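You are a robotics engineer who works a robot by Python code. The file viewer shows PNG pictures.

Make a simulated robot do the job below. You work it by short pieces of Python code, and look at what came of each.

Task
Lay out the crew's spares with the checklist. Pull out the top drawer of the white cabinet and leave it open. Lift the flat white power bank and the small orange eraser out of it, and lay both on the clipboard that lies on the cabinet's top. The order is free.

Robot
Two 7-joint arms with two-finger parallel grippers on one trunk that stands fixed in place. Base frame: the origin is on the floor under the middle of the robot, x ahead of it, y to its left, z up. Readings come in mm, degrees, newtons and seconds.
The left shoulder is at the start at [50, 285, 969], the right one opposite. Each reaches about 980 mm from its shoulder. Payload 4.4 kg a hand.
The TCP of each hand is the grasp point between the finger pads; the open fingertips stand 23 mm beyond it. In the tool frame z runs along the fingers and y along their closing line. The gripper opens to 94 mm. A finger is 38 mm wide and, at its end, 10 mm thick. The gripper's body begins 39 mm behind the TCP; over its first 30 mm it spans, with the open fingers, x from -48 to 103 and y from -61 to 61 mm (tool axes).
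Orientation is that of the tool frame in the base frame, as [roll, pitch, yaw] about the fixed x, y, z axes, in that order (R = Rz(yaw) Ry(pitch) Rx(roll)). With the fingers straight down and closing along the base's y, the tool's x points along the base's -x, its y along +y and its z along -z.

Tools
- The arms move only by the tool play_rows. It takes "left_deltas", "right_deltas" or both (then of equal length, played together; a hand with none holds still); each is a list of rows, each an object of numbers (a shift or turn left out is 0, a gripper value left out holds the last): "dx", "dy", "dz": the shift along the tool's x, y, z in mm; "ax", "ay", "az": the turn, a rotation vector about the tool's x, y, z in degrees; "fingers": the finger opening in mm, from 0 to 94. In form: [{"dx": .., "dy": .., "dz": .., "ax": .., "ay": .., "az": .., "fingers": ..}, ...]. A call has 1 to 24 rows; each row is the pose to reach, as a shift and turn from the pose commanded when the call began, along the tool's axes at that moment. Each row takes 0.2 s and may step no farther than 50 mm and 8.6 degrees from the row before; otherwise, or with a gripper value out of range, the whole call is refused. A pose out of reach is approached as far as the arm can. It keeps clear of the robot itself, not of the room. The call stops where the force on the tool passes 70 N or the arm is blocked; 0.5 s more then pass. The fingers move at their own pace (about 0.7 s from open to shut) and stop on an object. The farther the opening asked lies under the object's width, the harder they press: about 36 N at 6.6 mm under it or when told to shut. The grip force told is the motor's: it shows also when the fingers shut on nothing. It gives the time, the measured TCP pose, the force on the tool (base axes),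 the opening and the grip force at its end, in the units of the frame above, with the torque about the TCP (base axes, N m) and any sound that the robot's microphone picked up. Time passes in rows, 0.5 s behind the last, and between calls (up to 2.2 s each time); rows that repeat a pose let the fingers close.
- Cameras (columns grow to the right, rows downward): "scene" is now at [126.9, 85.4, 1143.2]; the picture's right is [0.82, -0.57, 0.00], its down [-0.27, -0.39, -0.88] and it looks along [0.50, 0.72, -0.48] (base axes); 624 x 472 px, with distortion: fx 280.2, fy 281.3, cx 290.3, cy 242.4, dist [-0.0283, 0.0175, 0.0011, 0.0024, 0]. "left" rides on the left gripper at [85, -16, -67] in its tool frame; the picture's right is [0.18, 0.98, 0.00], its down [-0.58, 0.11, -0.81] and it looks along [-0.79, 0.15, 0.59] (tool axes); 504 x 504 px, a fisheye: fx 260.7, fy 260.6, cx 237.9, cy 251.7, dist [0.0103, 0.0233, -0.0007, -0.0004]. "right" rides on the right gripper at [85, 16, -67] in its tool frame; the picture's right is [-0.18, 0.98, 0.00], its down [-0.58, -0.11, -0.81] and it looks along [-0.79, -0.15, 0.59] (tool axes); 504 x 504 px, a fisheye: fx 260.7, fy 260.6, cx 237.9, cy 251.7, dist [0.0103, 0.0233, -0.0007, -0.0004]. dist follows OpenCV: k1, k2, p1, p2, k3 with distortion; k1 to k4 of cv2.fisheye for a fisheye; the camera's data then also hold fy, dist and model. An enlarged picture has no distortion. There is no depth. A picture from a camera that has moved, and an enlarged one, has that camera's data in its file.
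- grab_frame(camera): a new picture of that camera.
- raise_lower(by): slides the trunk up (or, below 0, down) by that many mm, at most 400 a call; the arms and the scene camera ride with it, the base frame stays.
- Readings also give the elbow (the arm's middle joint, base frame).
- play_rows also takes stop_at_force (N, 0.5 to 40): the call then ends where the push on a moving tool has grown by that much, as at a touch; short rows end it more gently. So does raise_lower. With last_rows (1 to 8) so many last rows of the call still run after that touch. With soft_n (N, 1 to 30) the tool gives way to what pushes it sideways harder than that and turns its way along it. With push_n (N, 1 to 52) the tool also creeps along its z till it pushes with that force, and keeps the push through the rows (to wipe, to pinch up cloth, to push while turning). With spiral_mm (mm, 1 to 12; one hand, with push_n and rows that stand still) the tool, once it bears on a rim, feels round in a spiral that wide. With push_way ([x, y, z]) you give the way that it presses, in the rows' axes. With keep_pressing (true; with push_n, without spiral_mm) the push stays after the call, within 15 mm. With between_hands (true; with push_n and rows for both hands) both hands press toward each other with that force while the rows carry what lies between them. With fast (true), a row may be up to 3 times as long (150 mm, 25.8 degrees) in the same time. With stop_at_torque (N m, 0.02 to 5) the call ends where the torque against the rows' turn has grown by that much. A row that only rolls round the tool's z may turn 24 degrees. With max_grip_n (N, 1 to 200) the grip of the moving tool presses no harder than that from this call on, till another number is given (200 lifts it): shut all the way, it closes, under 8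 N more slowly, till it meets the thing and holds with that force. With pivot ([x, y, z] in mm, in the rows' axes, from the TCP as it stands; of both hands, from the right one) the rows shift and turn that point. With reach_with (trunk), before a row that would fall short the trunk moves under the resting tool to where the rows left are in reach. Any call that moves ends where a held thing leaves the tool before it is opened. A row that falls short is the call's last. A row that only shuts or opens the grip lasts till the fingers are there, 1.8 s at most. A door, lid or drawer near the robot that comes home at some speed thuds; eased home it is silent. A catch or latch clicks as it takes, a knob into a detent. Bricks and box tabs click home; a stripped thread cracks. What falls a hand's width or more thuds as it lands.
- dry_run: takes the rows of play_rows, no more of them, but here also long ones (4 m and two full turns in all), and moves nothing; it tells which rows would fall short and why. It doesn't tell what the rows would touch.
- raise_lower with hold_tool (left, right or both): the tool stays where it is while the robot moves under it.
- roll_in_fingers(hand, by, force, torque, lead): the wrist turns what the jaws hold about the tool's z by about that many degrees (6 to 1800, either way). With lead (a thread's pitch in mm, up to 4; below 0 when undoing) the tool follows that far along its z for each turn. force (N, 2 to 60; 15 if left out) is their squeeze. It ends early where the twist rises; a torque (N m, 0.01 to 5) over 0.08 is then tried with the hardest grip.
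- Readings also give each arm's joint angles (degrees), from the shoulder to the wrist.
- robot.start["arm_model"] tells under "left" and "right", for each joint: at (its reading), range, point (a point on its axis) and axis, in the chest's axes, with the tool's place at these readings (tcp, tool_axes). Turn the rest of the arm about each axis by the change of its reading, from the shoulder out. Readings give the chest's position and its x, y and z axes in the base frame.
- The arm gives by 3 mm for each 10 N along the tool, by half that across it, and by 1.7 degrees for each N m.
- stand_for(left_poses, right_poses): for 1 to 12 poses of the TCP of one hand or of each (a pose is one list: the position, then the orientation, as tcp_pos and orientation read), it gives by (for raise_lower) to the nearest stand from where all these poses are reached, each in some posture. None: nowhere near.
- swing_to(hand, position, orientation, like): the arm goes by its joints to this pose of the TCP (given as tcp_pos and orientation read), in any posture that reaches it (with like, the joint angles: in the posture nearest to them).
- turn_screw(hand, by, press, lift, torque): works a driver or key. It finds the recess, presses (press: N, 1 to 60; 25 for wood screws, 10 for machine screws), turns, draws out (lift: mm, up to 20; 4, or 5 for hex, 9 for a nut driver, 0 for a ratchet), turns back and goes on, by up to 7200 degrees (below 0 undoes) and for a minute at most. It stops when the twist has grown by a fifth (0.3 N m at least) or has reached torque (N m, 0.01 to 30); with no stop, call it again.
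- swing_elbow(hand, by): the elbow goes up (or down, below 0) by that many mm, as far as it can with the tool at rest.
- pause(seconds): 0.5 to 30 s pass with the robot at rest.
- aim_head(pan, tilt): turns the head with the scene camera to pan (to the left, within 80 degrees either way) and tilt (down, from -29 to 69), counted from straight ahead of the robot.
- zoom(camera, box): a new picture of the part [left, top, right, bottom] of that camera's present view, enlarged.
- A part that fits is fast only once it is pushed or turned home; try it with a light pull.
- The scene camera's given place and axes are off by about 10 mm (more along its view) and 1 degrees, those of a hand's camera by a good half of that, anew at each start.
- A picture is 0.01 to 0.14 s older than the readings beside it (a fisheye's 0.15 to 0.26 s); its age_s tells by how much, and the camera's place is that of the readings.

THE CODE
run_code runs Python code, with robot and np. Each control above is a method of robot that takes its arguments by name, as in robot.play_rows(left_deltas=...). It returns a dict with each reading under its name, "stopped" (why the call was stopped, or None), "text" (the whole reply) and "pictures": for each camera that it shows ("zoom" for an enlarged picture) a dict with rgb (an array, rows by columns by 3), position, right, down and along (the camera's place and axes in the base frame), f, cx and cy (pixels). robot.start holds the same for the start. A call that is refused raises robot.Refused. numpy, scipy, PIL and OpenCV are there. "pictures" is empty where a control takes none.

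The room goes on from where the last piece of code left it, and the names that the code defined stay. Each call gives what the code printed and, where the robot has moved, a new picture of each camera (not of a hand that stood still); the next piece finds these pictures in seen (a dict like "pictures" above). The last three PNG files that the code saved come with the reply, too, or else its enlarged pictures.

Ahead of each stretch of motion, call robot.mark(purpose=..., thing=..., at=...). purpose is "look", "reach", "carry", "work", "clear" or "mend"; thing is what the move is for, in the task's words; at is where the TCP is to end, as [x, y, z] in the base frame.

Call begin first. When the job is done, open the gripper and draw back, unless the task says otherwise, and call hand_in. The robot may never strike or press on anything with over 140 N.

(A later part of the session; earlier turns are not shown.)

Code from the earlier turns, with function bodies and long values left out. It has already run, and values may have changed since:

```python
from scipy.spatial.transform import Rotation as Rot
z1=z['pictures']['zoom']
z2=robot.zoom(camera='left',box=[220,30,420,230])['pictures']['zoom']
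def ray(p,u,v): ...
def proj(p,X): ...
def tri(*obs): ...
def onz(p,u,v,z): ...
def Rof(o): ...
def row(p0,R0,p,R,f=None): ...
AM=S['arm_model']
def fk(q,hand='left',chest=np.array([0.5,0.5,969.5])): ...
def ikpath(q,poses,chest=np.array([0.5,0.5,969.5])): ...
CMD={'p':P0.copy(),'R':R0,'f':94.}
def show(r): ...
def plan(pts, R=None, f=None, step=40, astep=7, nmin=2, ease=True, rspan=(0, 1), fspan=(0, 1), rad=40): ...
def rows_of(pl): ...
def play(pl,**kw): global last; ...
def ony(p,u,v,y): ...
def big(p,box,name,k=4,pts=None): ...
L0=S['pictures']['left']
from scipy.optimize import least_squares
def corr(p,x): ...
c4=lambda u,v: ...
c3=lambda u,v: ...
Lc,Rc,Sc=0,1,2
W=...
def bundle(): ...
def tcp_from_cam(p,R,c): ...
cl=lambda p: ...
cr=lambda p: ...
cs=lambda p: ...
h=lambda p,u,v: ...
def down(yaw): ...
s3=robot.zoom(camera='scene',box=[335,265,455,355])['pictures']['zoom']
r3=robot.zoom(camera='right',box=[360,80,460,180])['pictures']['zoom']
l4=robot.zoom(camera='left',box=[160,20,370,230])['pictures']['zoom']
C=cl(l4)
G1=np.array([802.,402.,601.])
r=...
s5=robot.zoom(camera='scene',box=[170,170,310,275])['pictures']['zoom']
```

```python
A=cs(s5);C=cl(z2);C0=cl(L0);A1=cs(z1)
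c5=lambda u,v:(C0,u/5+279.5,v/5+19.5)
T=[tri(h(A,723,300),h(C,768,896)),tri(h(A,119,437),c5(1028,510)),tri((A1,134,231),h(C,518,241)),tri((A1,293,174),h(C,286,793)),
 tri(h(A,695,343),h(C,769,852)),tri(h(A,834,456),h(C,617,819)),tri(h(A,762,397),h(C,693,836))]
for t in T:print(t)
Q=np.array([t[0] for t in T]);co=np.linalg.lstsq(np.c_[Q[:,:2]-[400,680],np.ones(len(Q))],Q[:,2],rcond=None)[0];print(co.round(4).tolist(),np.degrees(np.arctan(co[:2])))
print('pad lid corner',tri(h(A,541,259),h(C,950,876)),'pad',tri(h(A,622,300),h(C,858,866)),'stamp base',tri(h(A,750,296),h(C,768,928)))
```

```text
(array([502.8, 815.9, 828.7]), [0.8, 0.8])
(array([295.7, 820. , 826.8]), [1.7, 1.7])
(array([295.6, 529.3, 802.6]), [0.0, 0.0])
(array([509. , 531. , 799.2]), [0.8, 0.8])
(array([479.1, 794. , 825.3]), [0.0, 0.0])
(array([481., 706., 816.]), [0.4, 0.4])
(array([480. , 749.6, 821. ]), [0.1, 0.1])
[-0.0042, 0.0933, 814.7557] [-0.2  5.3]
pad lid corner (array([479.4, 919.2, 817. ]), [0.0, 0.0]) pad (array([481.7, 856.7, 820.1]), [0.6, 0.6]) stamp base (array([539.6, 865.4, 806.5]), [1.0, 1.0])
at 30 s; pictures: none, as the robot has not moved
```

```python
print('card holder',[onz(A1,u,v,800) for u,v in [(305,100),(352,125),(385,114)]])
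Rp=Rot.from_euler('x',4.4,degrees=True)*down(0)
hv=np.array([396,725,872.])
pl=plan([[785,404,905],[400,718,920],hv],Rp,step=42,rad=90,rspan=(.35,.9))
t=robot.dry_run(left_deltas=rows_of(pl))['text'];print(len(pl),t)
for pp,RR_,f in pl: print(pp,pp+RR_.apply([-82,34,25]),pp+RR_.apply([58,34,25]))
robot.mark(purpose='carry',thing='flat white power bank',at=[396,725,843])
if t.startswith('every') and len(pl)<=24: r=play(pl)
```

```text
card holder [array([674.7, 704. , 800. ]), array([670.8, 591.8, 800. ]), array([740.9, 591.7, 800. ])]
22 every row is in reach
[801.5 402.1 609.2] [885.1 372.2 584.2] [781.4 466.2 584.2]
[800.2 402.2 633.8] [883.7 372.3 608.8] [780.  466.4 608.8]
[797.9 402.5 674.9] [881.5 372.6 649.9] [777.7 466.6 649.9]
[795.6 402.8 716. ] [879.2 372.9 691. ] [775.4 466.9 691. ]
[793.3 403.  757. ] [876.9 373.1 732. ] [773.1 467.2 732. ]
[791.  403.3 798.1] [874.6 373.4 773.1] [770.9 467.4 773.1]
[787.3 404.7 839. ] [870.9 374.8 814. ] [767.2 468.9 814. ]
[773.8 414.3 876.2] [857.4 384.4 851.2] [753.7 478.4 851.2]
[747.8 434.6 900. ] [833.2 410.3 875. ] [723.7 497.5 875.3]
[716.5 459.8 907.6] [803.4 441.6 882.7] [688.2 521.1 883.3]
[684.7 485.8 908.9] [772.7 473.7 884.2] [652.3 545.2 884.9]
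[652.8 511.8 910.1] [741.5 505.9 885.6] [616.5 569.  886.5]
[621.  537.8 911.4] [709.9 538.1 887. ] [580.9 592.5 888. ]
[589.1 563.7 912.6] [677.9 570.3 888.5] [545.5 615.8 889.5]
[557.3 589.7 913.9] [645.4 602.5 890.1] [510.2 638.8 891. ]
[525.4 615.7 915.1] [612.6 634.6 891.6] [475.2 661.6 892.4]
[493.6 641.7 916.4] [579.3 666.7 893.3] [440.4 684.2 893.8]
[461.7 667.7 917.5] [545.6 698.6 894.8] [405.8 706.6 895.1]
[430.  693.8 916. ] [512.  729.6 893.7] [372.  729.6 893.7]
[400.8 718.7 903.4] [482.8 754.5 881.1] [342.8 754.5 881.1]
[396.7 723.8 880.1] [478.7 759.6 857.8] [338.7 759.6 857.8]
[396. 725. 872.] [478.  760.8 849.7] [338.  760.8 849.7]
t 35.0 stopped None
   left_tcp_pos [396.6, 723.9, 872.6]
   left_orientation [175.4, 0.0, 179.8]
   left_wrist_force [-0.5, 0.0, -2.7]
   left_moment [0.0, 0.04, 0.0]
   left_grip_width 67.8
   left_grip_force 36.0
   left_joint angles [106.9, 99.2, -95.1, 100.7, 84.9, -102.0, 0.4]
   left_elbow [4.4, 706.2, 951.3]
   chest position [-0.5, -0.0, 966.3]
at 35 s; pictures: scene, left
```

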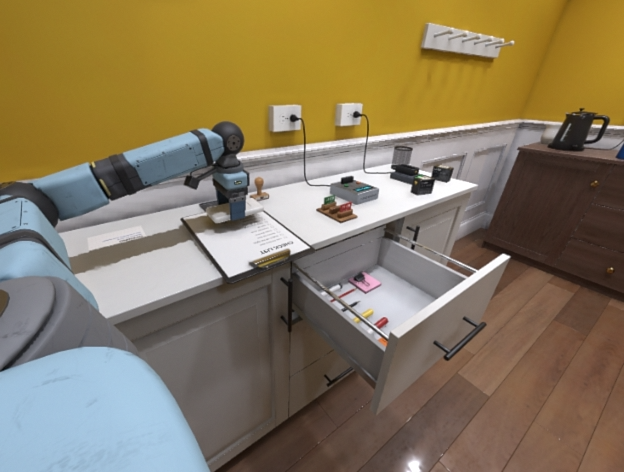

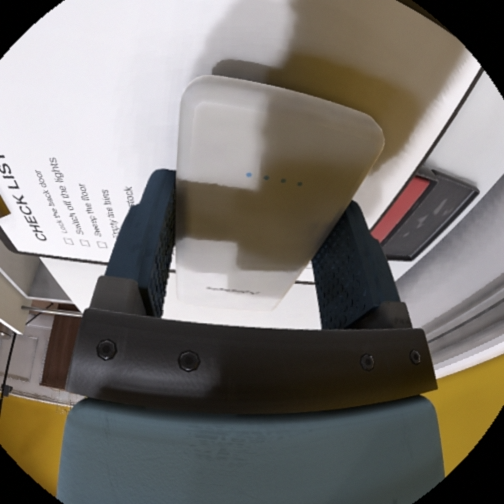

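```python
L6=cl(seen['left'])
print('box1',tri((L6,68,241.5),h(C,426,778)),'box3',tri((L6,102,245),h(C,481,790)),'corner',tri((L6,20,252),h(C,286,793)))
print('lid',tri((L6,412,259),h(C,950,876),h(A,541,259)))
for zz in (820,824,828): print([onz(L6,u,v,zz) for u,v in [(480,70),(450,120),(420,166),(372,231)]], onz(*h(C,768,896),zz), onz(*c5(1028,510),zz))
```

```text
box1 (array([481.2, 597.3, 807.8]), [0.2, 0.2]) box3 (array([481.5, 628.6, 809.6]), [0.2, 0.2]) corner (array([506.7, 530.2, 803.1]), [0.8, 0.8])
lid (array([483.4, 930.8, 810.4]), [1.7, 1.1, 2.2])
[array([302.5, 830.9, 820. ]), array([335.5, 831.4, 820. ]), array([370.1, 832. , 820. ]), array([433.9, 832.7, 820. ])] [509.2 826.2 820. ] [297.5 826.9 820. ]
[array([303. , 826.2, 824. ]), array([334.8, 826.6, 824. ]), array([368.2, 827.3, 824. ]), array([429.7, 827.9, 824. ])] [506.6 821.4 824. ] [297.3 822.  824. ]
[array([303.6, 821.5, 828. ]), array([334.1, 821.9, 828. ]), array([366.3, 822.5, 828. ]), array([425.4, 823.1, 828. ])] [504.  816.5 828. ] [297.  817.1 828. ]
at 35 s; pictures: none, as the robot has not moved
```

```python
Rp=Rot.from_euler('x',3.3,degrees=True)*down(0)
robot.mark(purpose='carry',thing='flat white power bank',at=[396,725,839])
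pl=plan([[396,725,845]],Rp,step=12)+[(np.array([396,725,z]),Rp,None) for z in (843,841.5,840,838.5,837,835.5)]
r=play(pl,stop_at_force=3)
```

```text
t 37.6 stopped stopped in row 9 (left hand): the force on the tool changed by as much as was asked; the commanded pose now lies on the row's line, as far along as the tool got
   left_tcp_pos [395.9, 723.1, 843.4]
   left_orientation [176.2, -0.1, -179.8]
   left_wrist_force [0.7, -0.2, -0.8]
   left_moment [-0.02, 0.06, 0.01]
   left_grip_width 67.8
   left_grip_force 35.3
   left_joint angles [104.5, 99.9, -96.9, 101.1, 85.1, -97.8, 1.0]
   left_elbow [0.3, 701.4, 952.5]
   chest position [-0.5, -0.1, 966.2]
at 38 s; pictures: scene, left
```

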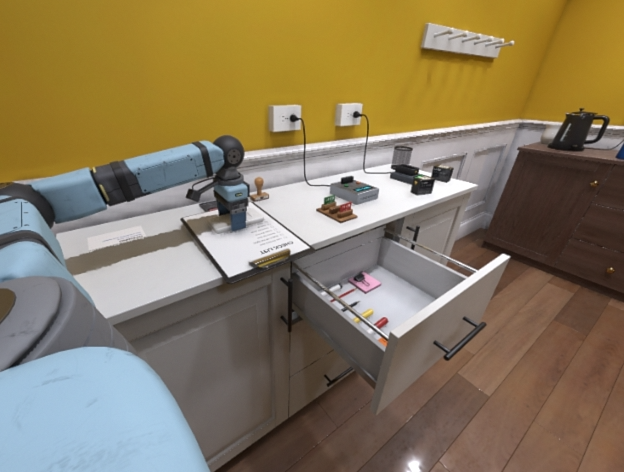

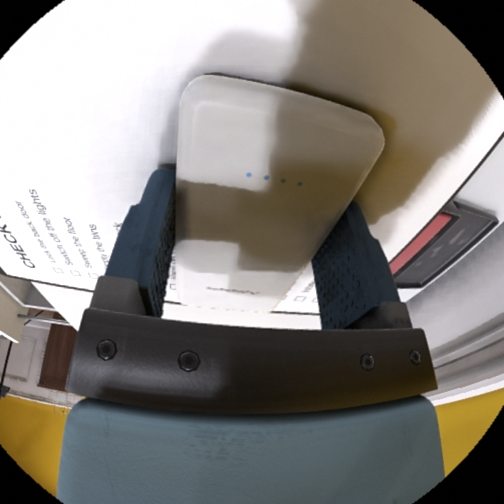

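```python
print('tcp by cam',tcp_from_cam(seen['left'],Rp,Lc))
qn=last['left_joint angles']
up=np.array([400,715,915.])
q_up=ikpath(qn,[(up,down(0))])[0][0]
hv2=np.array([612,352,850.]);G2=np.array([612,335,601.])
def ik_q3(q,p,R,q3):
    lo,hi=np.array(AM['left']['range']).T
    def e(q):
        a,b,_=fk(q);return np.r_[p-a,(R*Rot.from_matrix(b).inv()).as_rotvec()*300,(q[2]-q3)]
    s=least_squares(e,np.clip(q,lo+1,hi-1),bounds=(lo,hi));return s.x,s.cost
for q3 in (-97,-115,-125,-135):
    q,c=ik_q3([120,40,q3,90,120,-80,-50],hv2,down(-90),q3)
    o=ikpath(q,[(hv2+(G2-hv2)*s,down(-90)) for s in np.linspace(0,1,8)])[-1]
    qg,cg=ik_q3(o[0],G2,down(-90),q3)
    print(q3,q,round(c,2),'elbow',fk(q)[2][3],'-> at grasp',o[0],o[1][3],'same q3',fk(qg)[2][3])
    if q3==-125:
        q_hv=q
        for s in np.linspace(0,1,7):
            a,b,pts=fk(q_up+(q-q_up)*s);print('    ',a,(b[:,2]*100),pts[3])
# how does the arm's own choice compare with least motion?
print(ikpath([86.4,31.4,-98.6,47.0,94.7,-80.4,-26.1],[(np.array([802,402,z]),down(-42)) for z in np.linspace(715,601,8)])[-1][0],'real 77.2 26.6 -98.1 37.6 93.8 -72.7 -30.9')
```

```text
tcp by cam [394.5 723.  842.2]
-97 [ 99.5  54.2 -97.   98.3  95.6 -89.9 -46.2] 0.0 elbow [ 309.3  614.3 1010.5] -> at grasp [  80.4   48.3 -105.2   91.7   82.5  -68.   -44.3] [339.5 586.  915.4] same q3 [330.1 589.4 890.6]
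-115 [ 112.6   51.9 -115.    98.3  102.8  -81.5  -47.6] 0.0 elbow [ 306.1  604.7 1067. ] -> at grasp [  91.7   44.9 -122.    91.6   90.4  -59.2  -43.7] [360.3 569.7 967.9] same q3 [351.4 578.2 945.7]
-125 [ 119.6   49.3 -125.    98.3  107.4  -76.3  -49. ] 0.0 elbow [ 304.9  593.4 1100.7] -> at grasp [  97.3   41.9 -131.    91.6   95.5  -53.9  -44. ] [372.5 554.5 997.3] same q3 [364.3 565.2 977.7]
     [400. 715. 915.] [   0.    0. -100.] [ 17.6 704.5 958.2]
     [463.7 657.6 906.3] [   1.8   -1.8 -100. ] [ 73.7 705.3 975.6]
     [515.3 594.8 897.7] [  2.5  -3.2 -99.9] [128.  697.9 996.4]
     [554.7 530.  888.2] [  2.3  -3.9 -99.9] [ 179.2  682.6 1020. ]
     [583.  466.2 877.2] [  1.6  -3.7 -99.9] [ 226.4  659.7 1045.8]
     [601.4 406.2 864.5] [   0.7   -2.4 -100. ] [ 268.6  629.8 1073. ]
     [612. 352. 850.] [   0.    0. -100.] [ 304.9  593.4 1100.7]
-135 [ 126.1   45.7 -135.    98.3  112.9  -70.7  -51.2] 0.0 elbow [ 304.3  576.  1136.8] -> at grasp [ 102.3   37.9 -139.9   91.6  101.6  -48.1  -45.1] [ 385.2  533.3 1027. ] same q3 [ 378.1  545.8 1010.6]
[ 77.5  26.9 -98.9  38.2  94.5 -72.2 -30.6] real 77.2 26.6 -98.1 37.6 93.8 -72.7 -30.9
at 38 s; pictures: none, as the robot has not moved
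```

```python
up=np.array([398,718,900.])
robot.mark(purpose='clear',thing='flat white power bank',at=up.tolist())
pl=[(CMD['p'].copy(),CMD['R'],84)];CMD['f']=84
pl+=plan([up],down(0),step=28)
r=play(pl)
q_hv,c=ik_q3([120,40,-135,90,120,-80,-50],hv2,down(-90),-135)
robot.mark(purpose='reach',thing='small orange eraser',at=hv2.tolist())
r=robot.swing_to(hand='left',position=hv2.tolist(),orientation=[180,0,90],like=q_hv.tolist());last=r
show(r);CMD['p']=hv2.copy();CMD['R']=down(-90)
```

```text
t 39.3 stopped None
   left_tcp_pos [397.9, 719.6, 900.2]
   left_orientation [-180.0, 0.2, 179.8]
   left_wrist_force [0.0, -0.1, -0.7]
   left_moment [-0.01, -0.01, -0.02]
   left_grip_width 84.6
   left_grip_force 0.0
   left_joint angles [106.3, 98.1, -90.9, 98.8, 90.1, -105.3, 0.5]
   left_elbow [12.3, 702.1, 957.1]
   chest position [-0.5, -0.2, 966.3]
t 42.1 stopped None
   left_tcp_pos [612.2, 350.8, 850.2]
   left_orientation [179.9, -0.1, 89.9]
   left_wrist_force [-0.5, -0.2, -0.3]
   left_moment [-0.01, 0.02, 0.01]
   left_grip_width 84.6
   left_grip_force 0.1
   left_joint angles [122.9, 47.7, -129.7, 98.1, 110.0, -73.9, -50.3]
   left_elbow [304.1, 587.3, 1116.2]
   chest position [-0.8, -0.5, 968.6]
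at 42 s; pictures: scene, left
```

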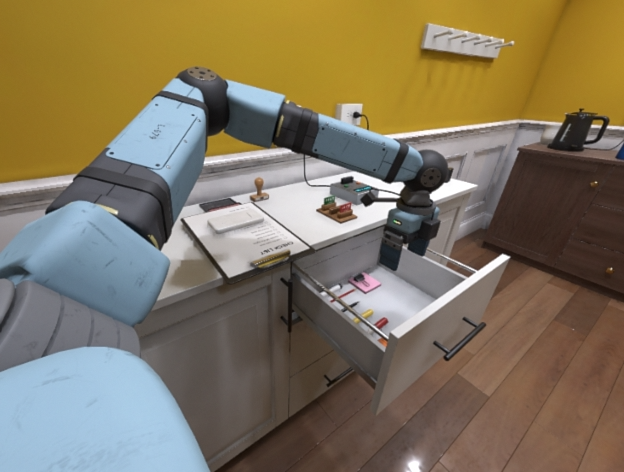

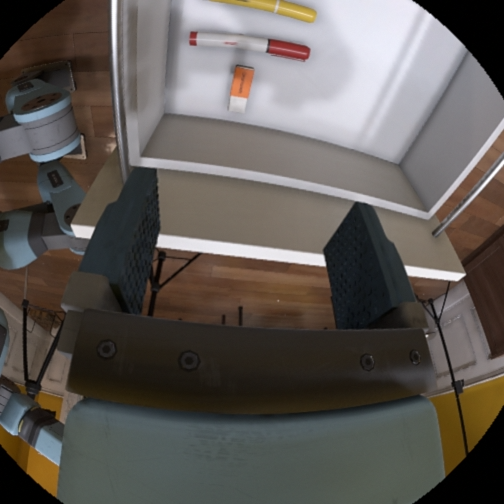

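```python
L7=seen['left']
l7=robot.zoom(camera='left',box=[180,20,310,150])['pictures']['zoom']
big(l7,(0,0,504,504),'a.png',2);big(L7,(60,0,504,300),'b.png',3)
s7=robot.zoom(camera='scene',box=[330,140,490,280])['pictures']['zoom']
big(s7,(0,0,s7['rgb'].shape[1],s7['rgb'].shape[0]),'c.png',2)
```

```text
at 42 s; pictures: a.png, b.png, c.png
```

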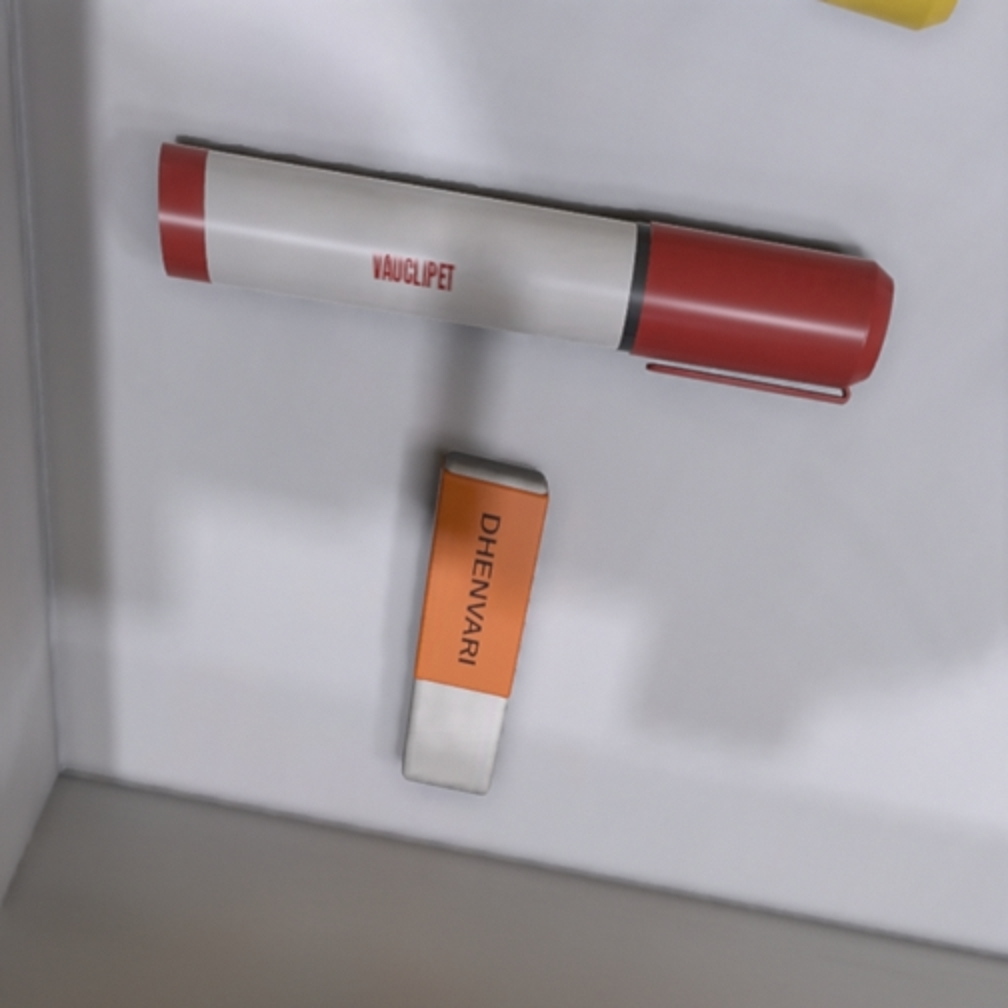

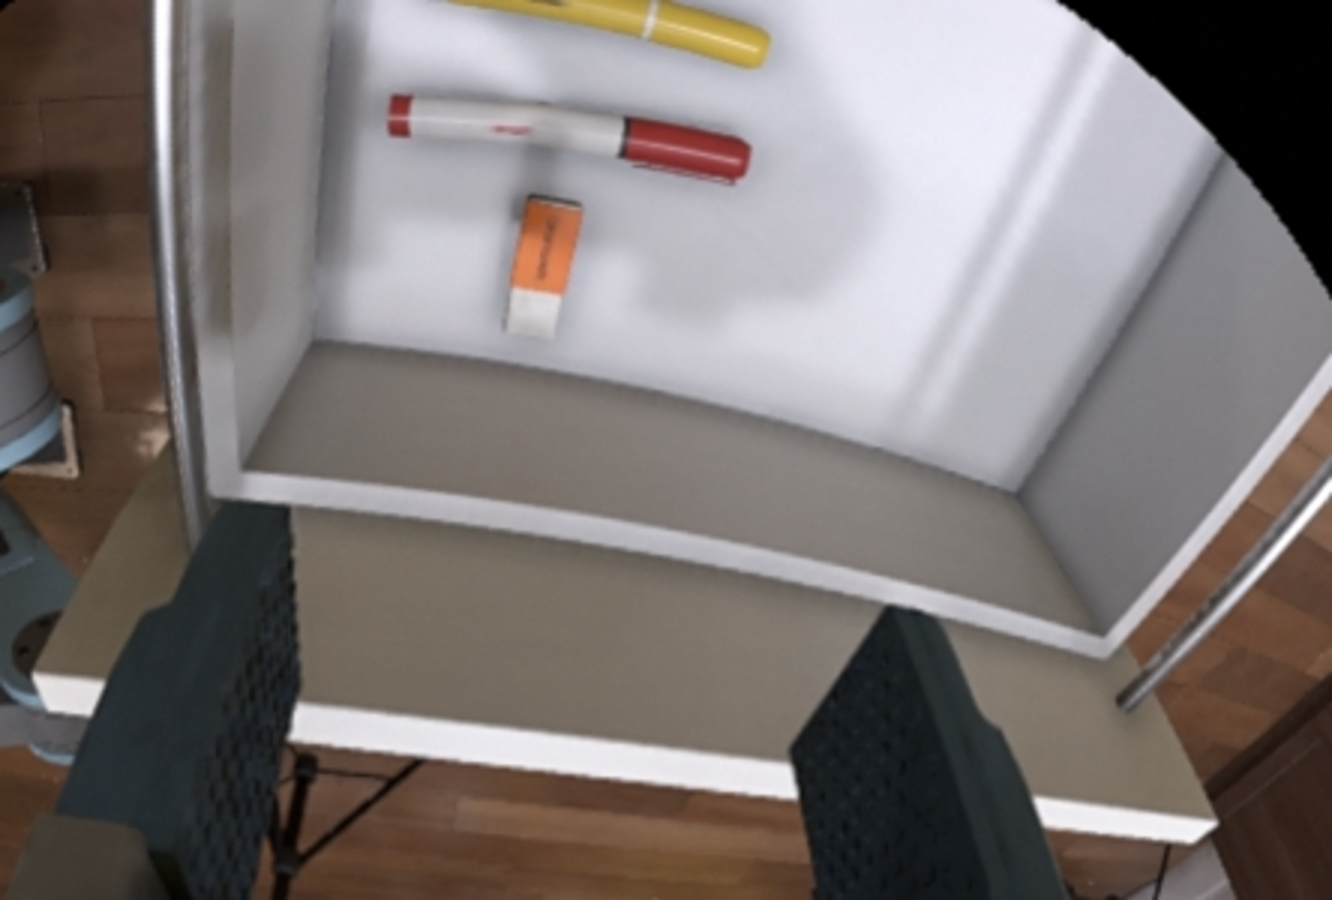

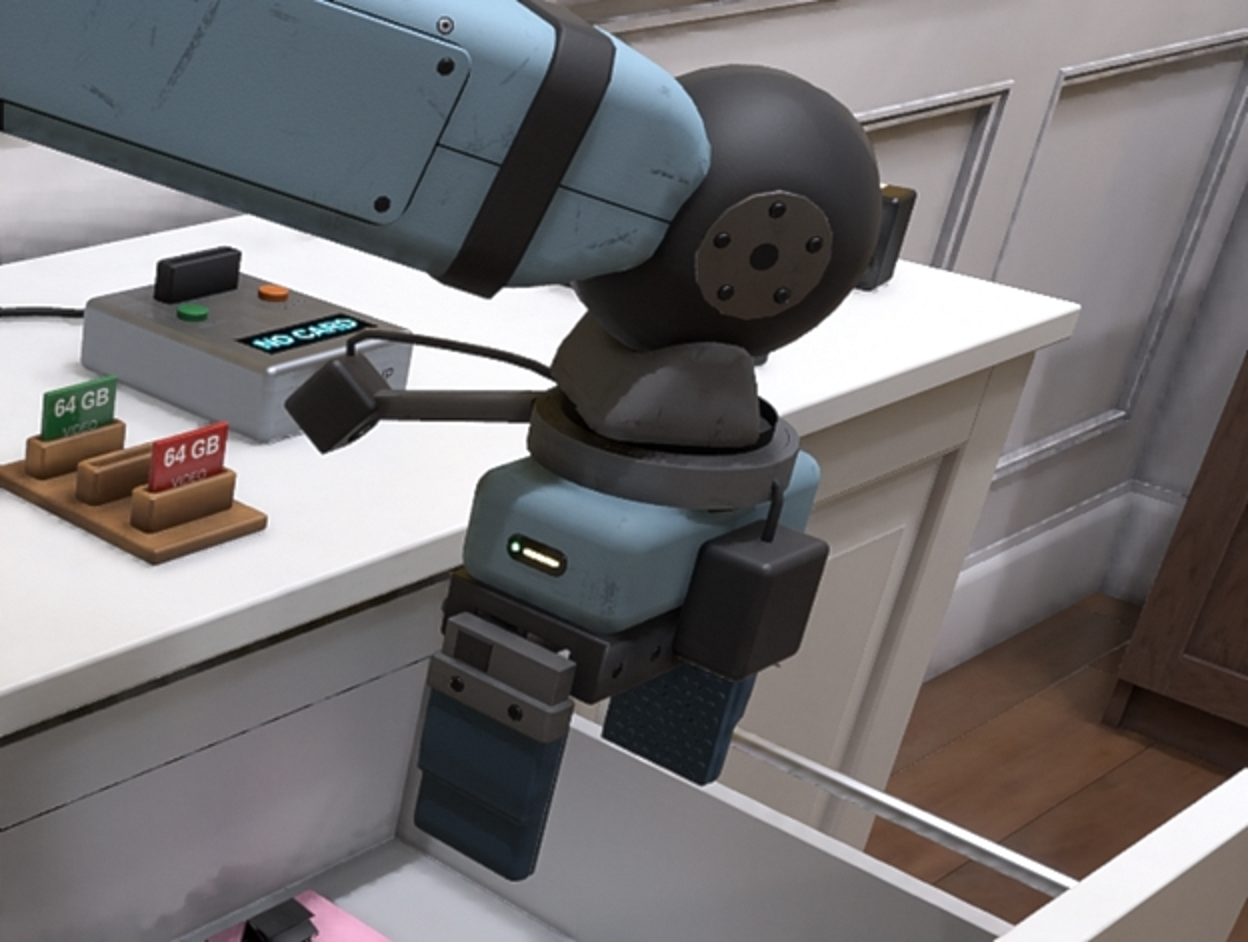

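```python
C=cl(l7);A=cs(s3)
print('corner',tri(h(C,444,468),h(A,441,785)),'D',tri(h(C,491,524),h(A,493,781)))
e=np.array([onz(*h(C,u,v),586) for u,v in [(444,468),(547,494),(404,778),(488,796)]]);print(e,e.mean(0))
d=(e[0]+e[1]-e[2]-e[3]);print('dir',np.degrees(np.arctan2(d[1],d[0])))
print('front wall',[onz(*h(C,u,v),575.5) for u,v in [(60,770),(450,848),(1000,960)]])
print('marker edge',[onz(*h(C,u,v),584) for u,v in [(210,283),(450,322),(620,350),(650,370)]])
print('side wall',onz(*h(C,30,300),575.5))
b3=lambda u,v:(cl(L7),u/3+59.5,v/3-.5)
print('rail end',ony(*b3(1125,703),265),'wall top',ony(*b3(1108,655),265),ony(*b3(210,495),265),'panel',onz(*b3(600,742),775))
```

```text
corner (array([598.9, 355.3, 586.3]), [0.6, 0.6]) D (array([610. , 348.3, 587.1]), [0.8, 0.8])
[[599.3 354.8 586. ]
 [621.1 354.3 586. ]
 [599.5 294.6 586. ]
 [620.5 294.1 586. ]] [610.1 324.5 586. ]
dir 89.80964927337021
front wall [array([514.4, 276.8, 575.5]), array([614.1, 275.2, 575.5]), array([772.2, 272.1, 575.5])]
marker edge [array([551.3, 373.7, 584. ]), array([596.9, 376.2, 584. ]), array([630.2, 378. , 584. ]), array([636.8, 376.2, 584. ])]
side wall [515.6 363.6 575.5]
rail end [884.2 265.  720.5] wall top [891.7 265.  689.7] [500.7 265.  685.5] panel [638.  261.4 775. ]
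at 42 s; pictures: none, as the robot has not moved
```

```python
G2=np.array([610,335,601.])
pl=plan([G2],down(-90),44,step=32,fspan=(0,.7))
print(len(pl),robot.dry_run(left_deltas=rows_of(pl))['text'])
robot.mark(purpose='reach',thing='small orange eraser',at=G2.tolist())
r=play(pl)
if not r['stopped'] and np.linalg.norm(r['left_wrist_force'])<4:
    r=play([(G2,CMD['R'],15)])
```

```text
11 every row is in reach
t 44.5 stopped None
   left_tcp_pos [608.8, 334.1, 600.3]
   left_orientation [-179.9, 0.0, 90.1]
   left_wrist_force [0.6, 0.7, -0.3]
   left_moment [0.01, 0.0, -0.04]
   left_grip_width 45.5
   left_grip_force 0.2
   left_joint angles [93.1, 45.0, -123.1, 92.6, 91.0, -59.1, -43.3]
   left_elbow [357.1, 567.4, 966.5]
   chest position [1.7, 0.7, 961.9]
t 45.8 stopped None
   left_tcp_pos [608.7, 334.3, 600.5]
   left_orientation [-179.9, 0.0, 90.1]
   left_wrist_force [-0.2, 0.3, -0.9]
   left_mean force [-0.19, 0.11, 0.01]
   left_moment [-0.01, -0.01, 0.03]
   left_grip_width 20.5
   left_grip_force 35.0
   left_joint angles [93.1, 45.0, -123.1, 92.6, 91.0, -59.1, -43.3]
   left_elbow [357.1, 567.4, 966.5]
   chest position [1.6, 0.7, 962.0]
at 46 s; pictures: scene, left
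```

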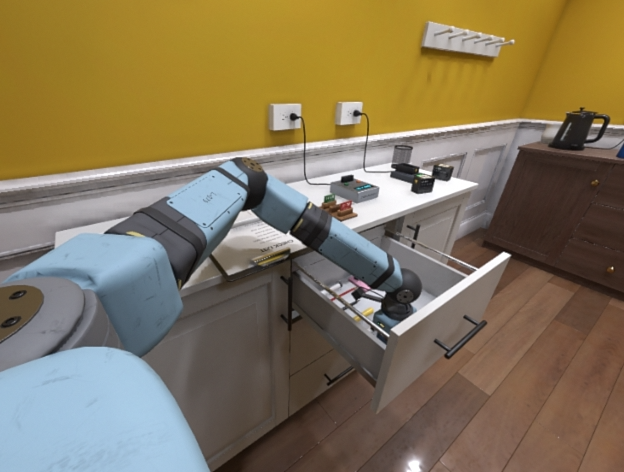

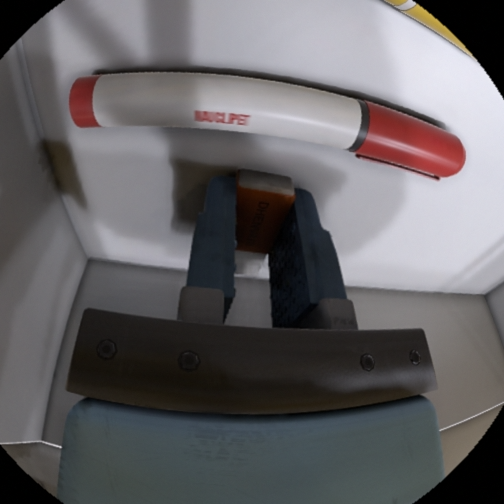

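```python
Re=Rot.from_euler('x',3.3,degrees=True)*down(-90)
pl=plan([[604,354,895],[406,628,895],[404,633,848]],Re,step=42,rad=80,rspan=(.4,.9))
t=robot.dry_run(left_deltas=rows_of(pl))['text'];print(len(pl),t)
robot.mark(purpose='carry',thing='small orange eraser',at=[404,633,836])
if t.startswith('every') and len(pl)<=24:
    r=play(pl)
    if not r['stopped'] and r['left_grip_width']>18:
        r=play([(np.array([404,633,z]),Re,None) for z in (844,841,839,837.5,836,834.5,833,831.5)],stop_at_force=3)
```

```text
18 every row is in reach
t 49.9 stopped None
   left_tcp_pos [403.7, 631.8, 847.5]
   left_orientation [-180.0, -3.1, 90.0]
   left_wrist_force [-0.2, -0.3, -0.7]
   left_moment [-0.04, 0.01, 0.01]
   left_grip_width 20.5
   left_grip_force 35.2
   left_joint angles [128.4, 98.7, -117.2, 112.2, 85.8, -102.9, -76.0]
   left_elbow [19.5, 703.7, 926.8]
   chest position [1.6, 0.6, 961.8]
t 51.8 stopped stopped in row 7 (left hand): the force on the tool changed by as much as was asked; the commanded pose now lies on the row's line, as far along as the tool got
   left_tcp_pos [403.8, 632.8, 834.5]
   left_orientation [-180.0, -3.2, 90.0]
   left_wrist_force [0.2, -0.6, -0.3]
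   left_moment [0.0, 0.0, 0.0]
   left_grip_width 20.5
   left_grip_force 35.3
   left_joint angles [127.1, 98.9, -117.8, 112.2, 85.2, -101.2, -76.1]
   left_elbow [16.7, 703.4, 925.9]
   chest position [1.6, 0.7, 961.8]
at 52 s; pictures: scene, left
```

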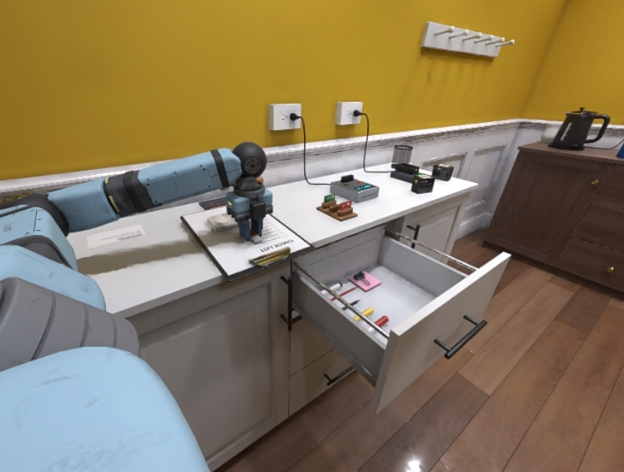

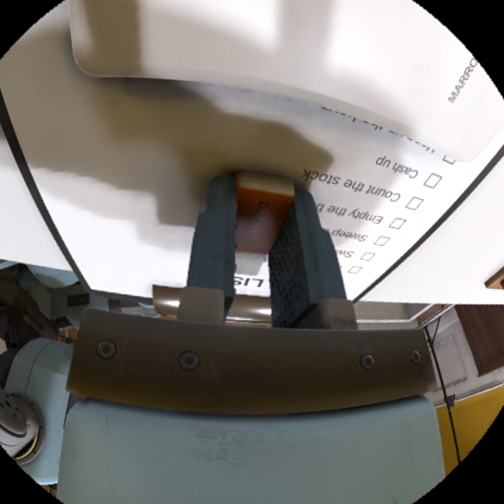

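```python
end=np.array([425,605,975.])
robot.mark(purpose='clear',thing='small orange eraser',at=end.tolist())
pl=[(CMD['p'].copy(),CMD['R'],46)];CMD['f']=46
pl+=plan([[404,630,890],end],None,80,step=34,fspan=(.3,1))
t=robot.dry_run(left_deltas=rows_of(pl))['text'];print(len(pl),t)
if t.startswith('every'):
    r=play(pl)
    f1=robot.zoom(camera='scene',box=[170,160,470,400])['pictures']['zoom']
    f2=robot.zoom(camera='scene',box=[170,180,320,290])['pictures']['zoom']
    f3=robot.zoom(camera='right',box=[330,0,504,190])['pictures']['zoom']
```

```text
8 every row is in reach
t 54.5 stopped None
   left_tcp_pos [423.8, 603.6, 976.2]
   left_orientation [179.8, -3.4, 90.0]
   left_wrist_force [0.0, -0.1, -0.5]
   left_moment [0.0, 0.01, 0.02]
   left_grip_width 80.9
   left_grip_force 0.1
   left_joint angles [129.9, 89.0, -104.8, 107.7, 95.3, -114.4, -70.9]
   left_elbow [73.4, 705.0, 975.6]
   chest position [1.6, 0.7, 961.8]
at 55 s; pictures: scene, left, 060_zoom.png, 061_zoom.png, 062_zoom.png
```

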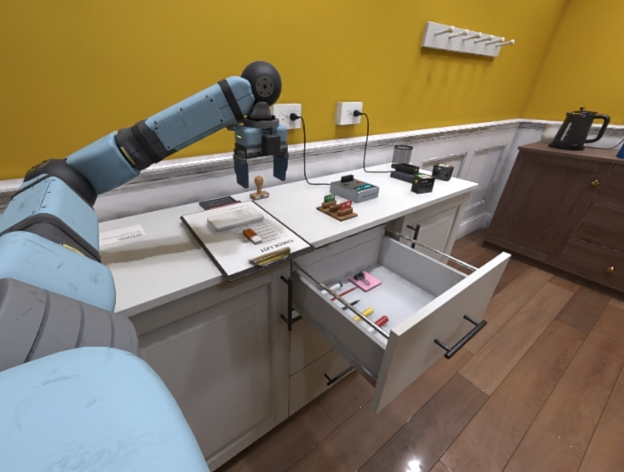

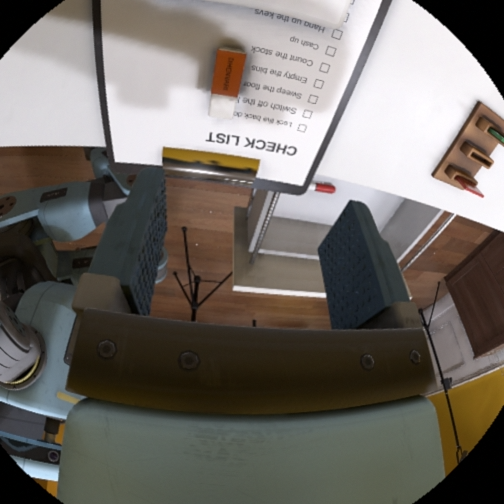

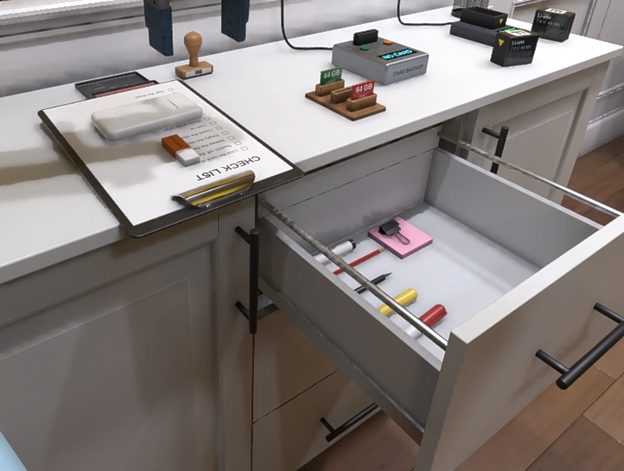

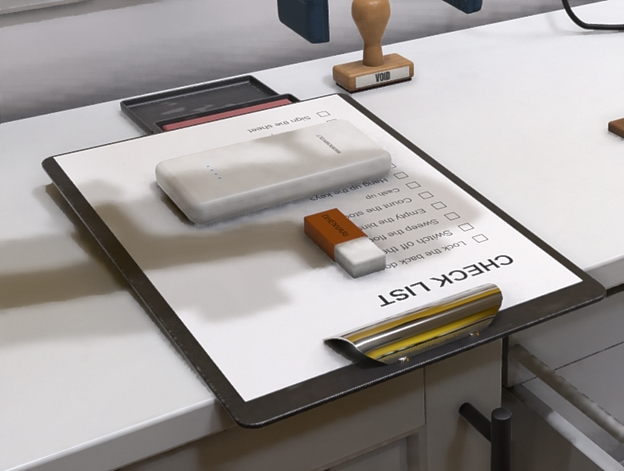

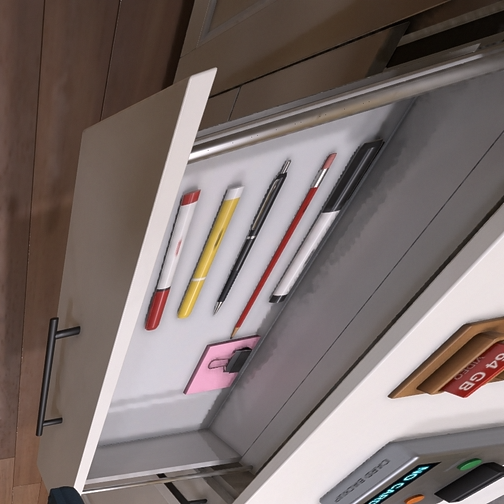

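Request:
hand_in()

```text
Handed in.
```

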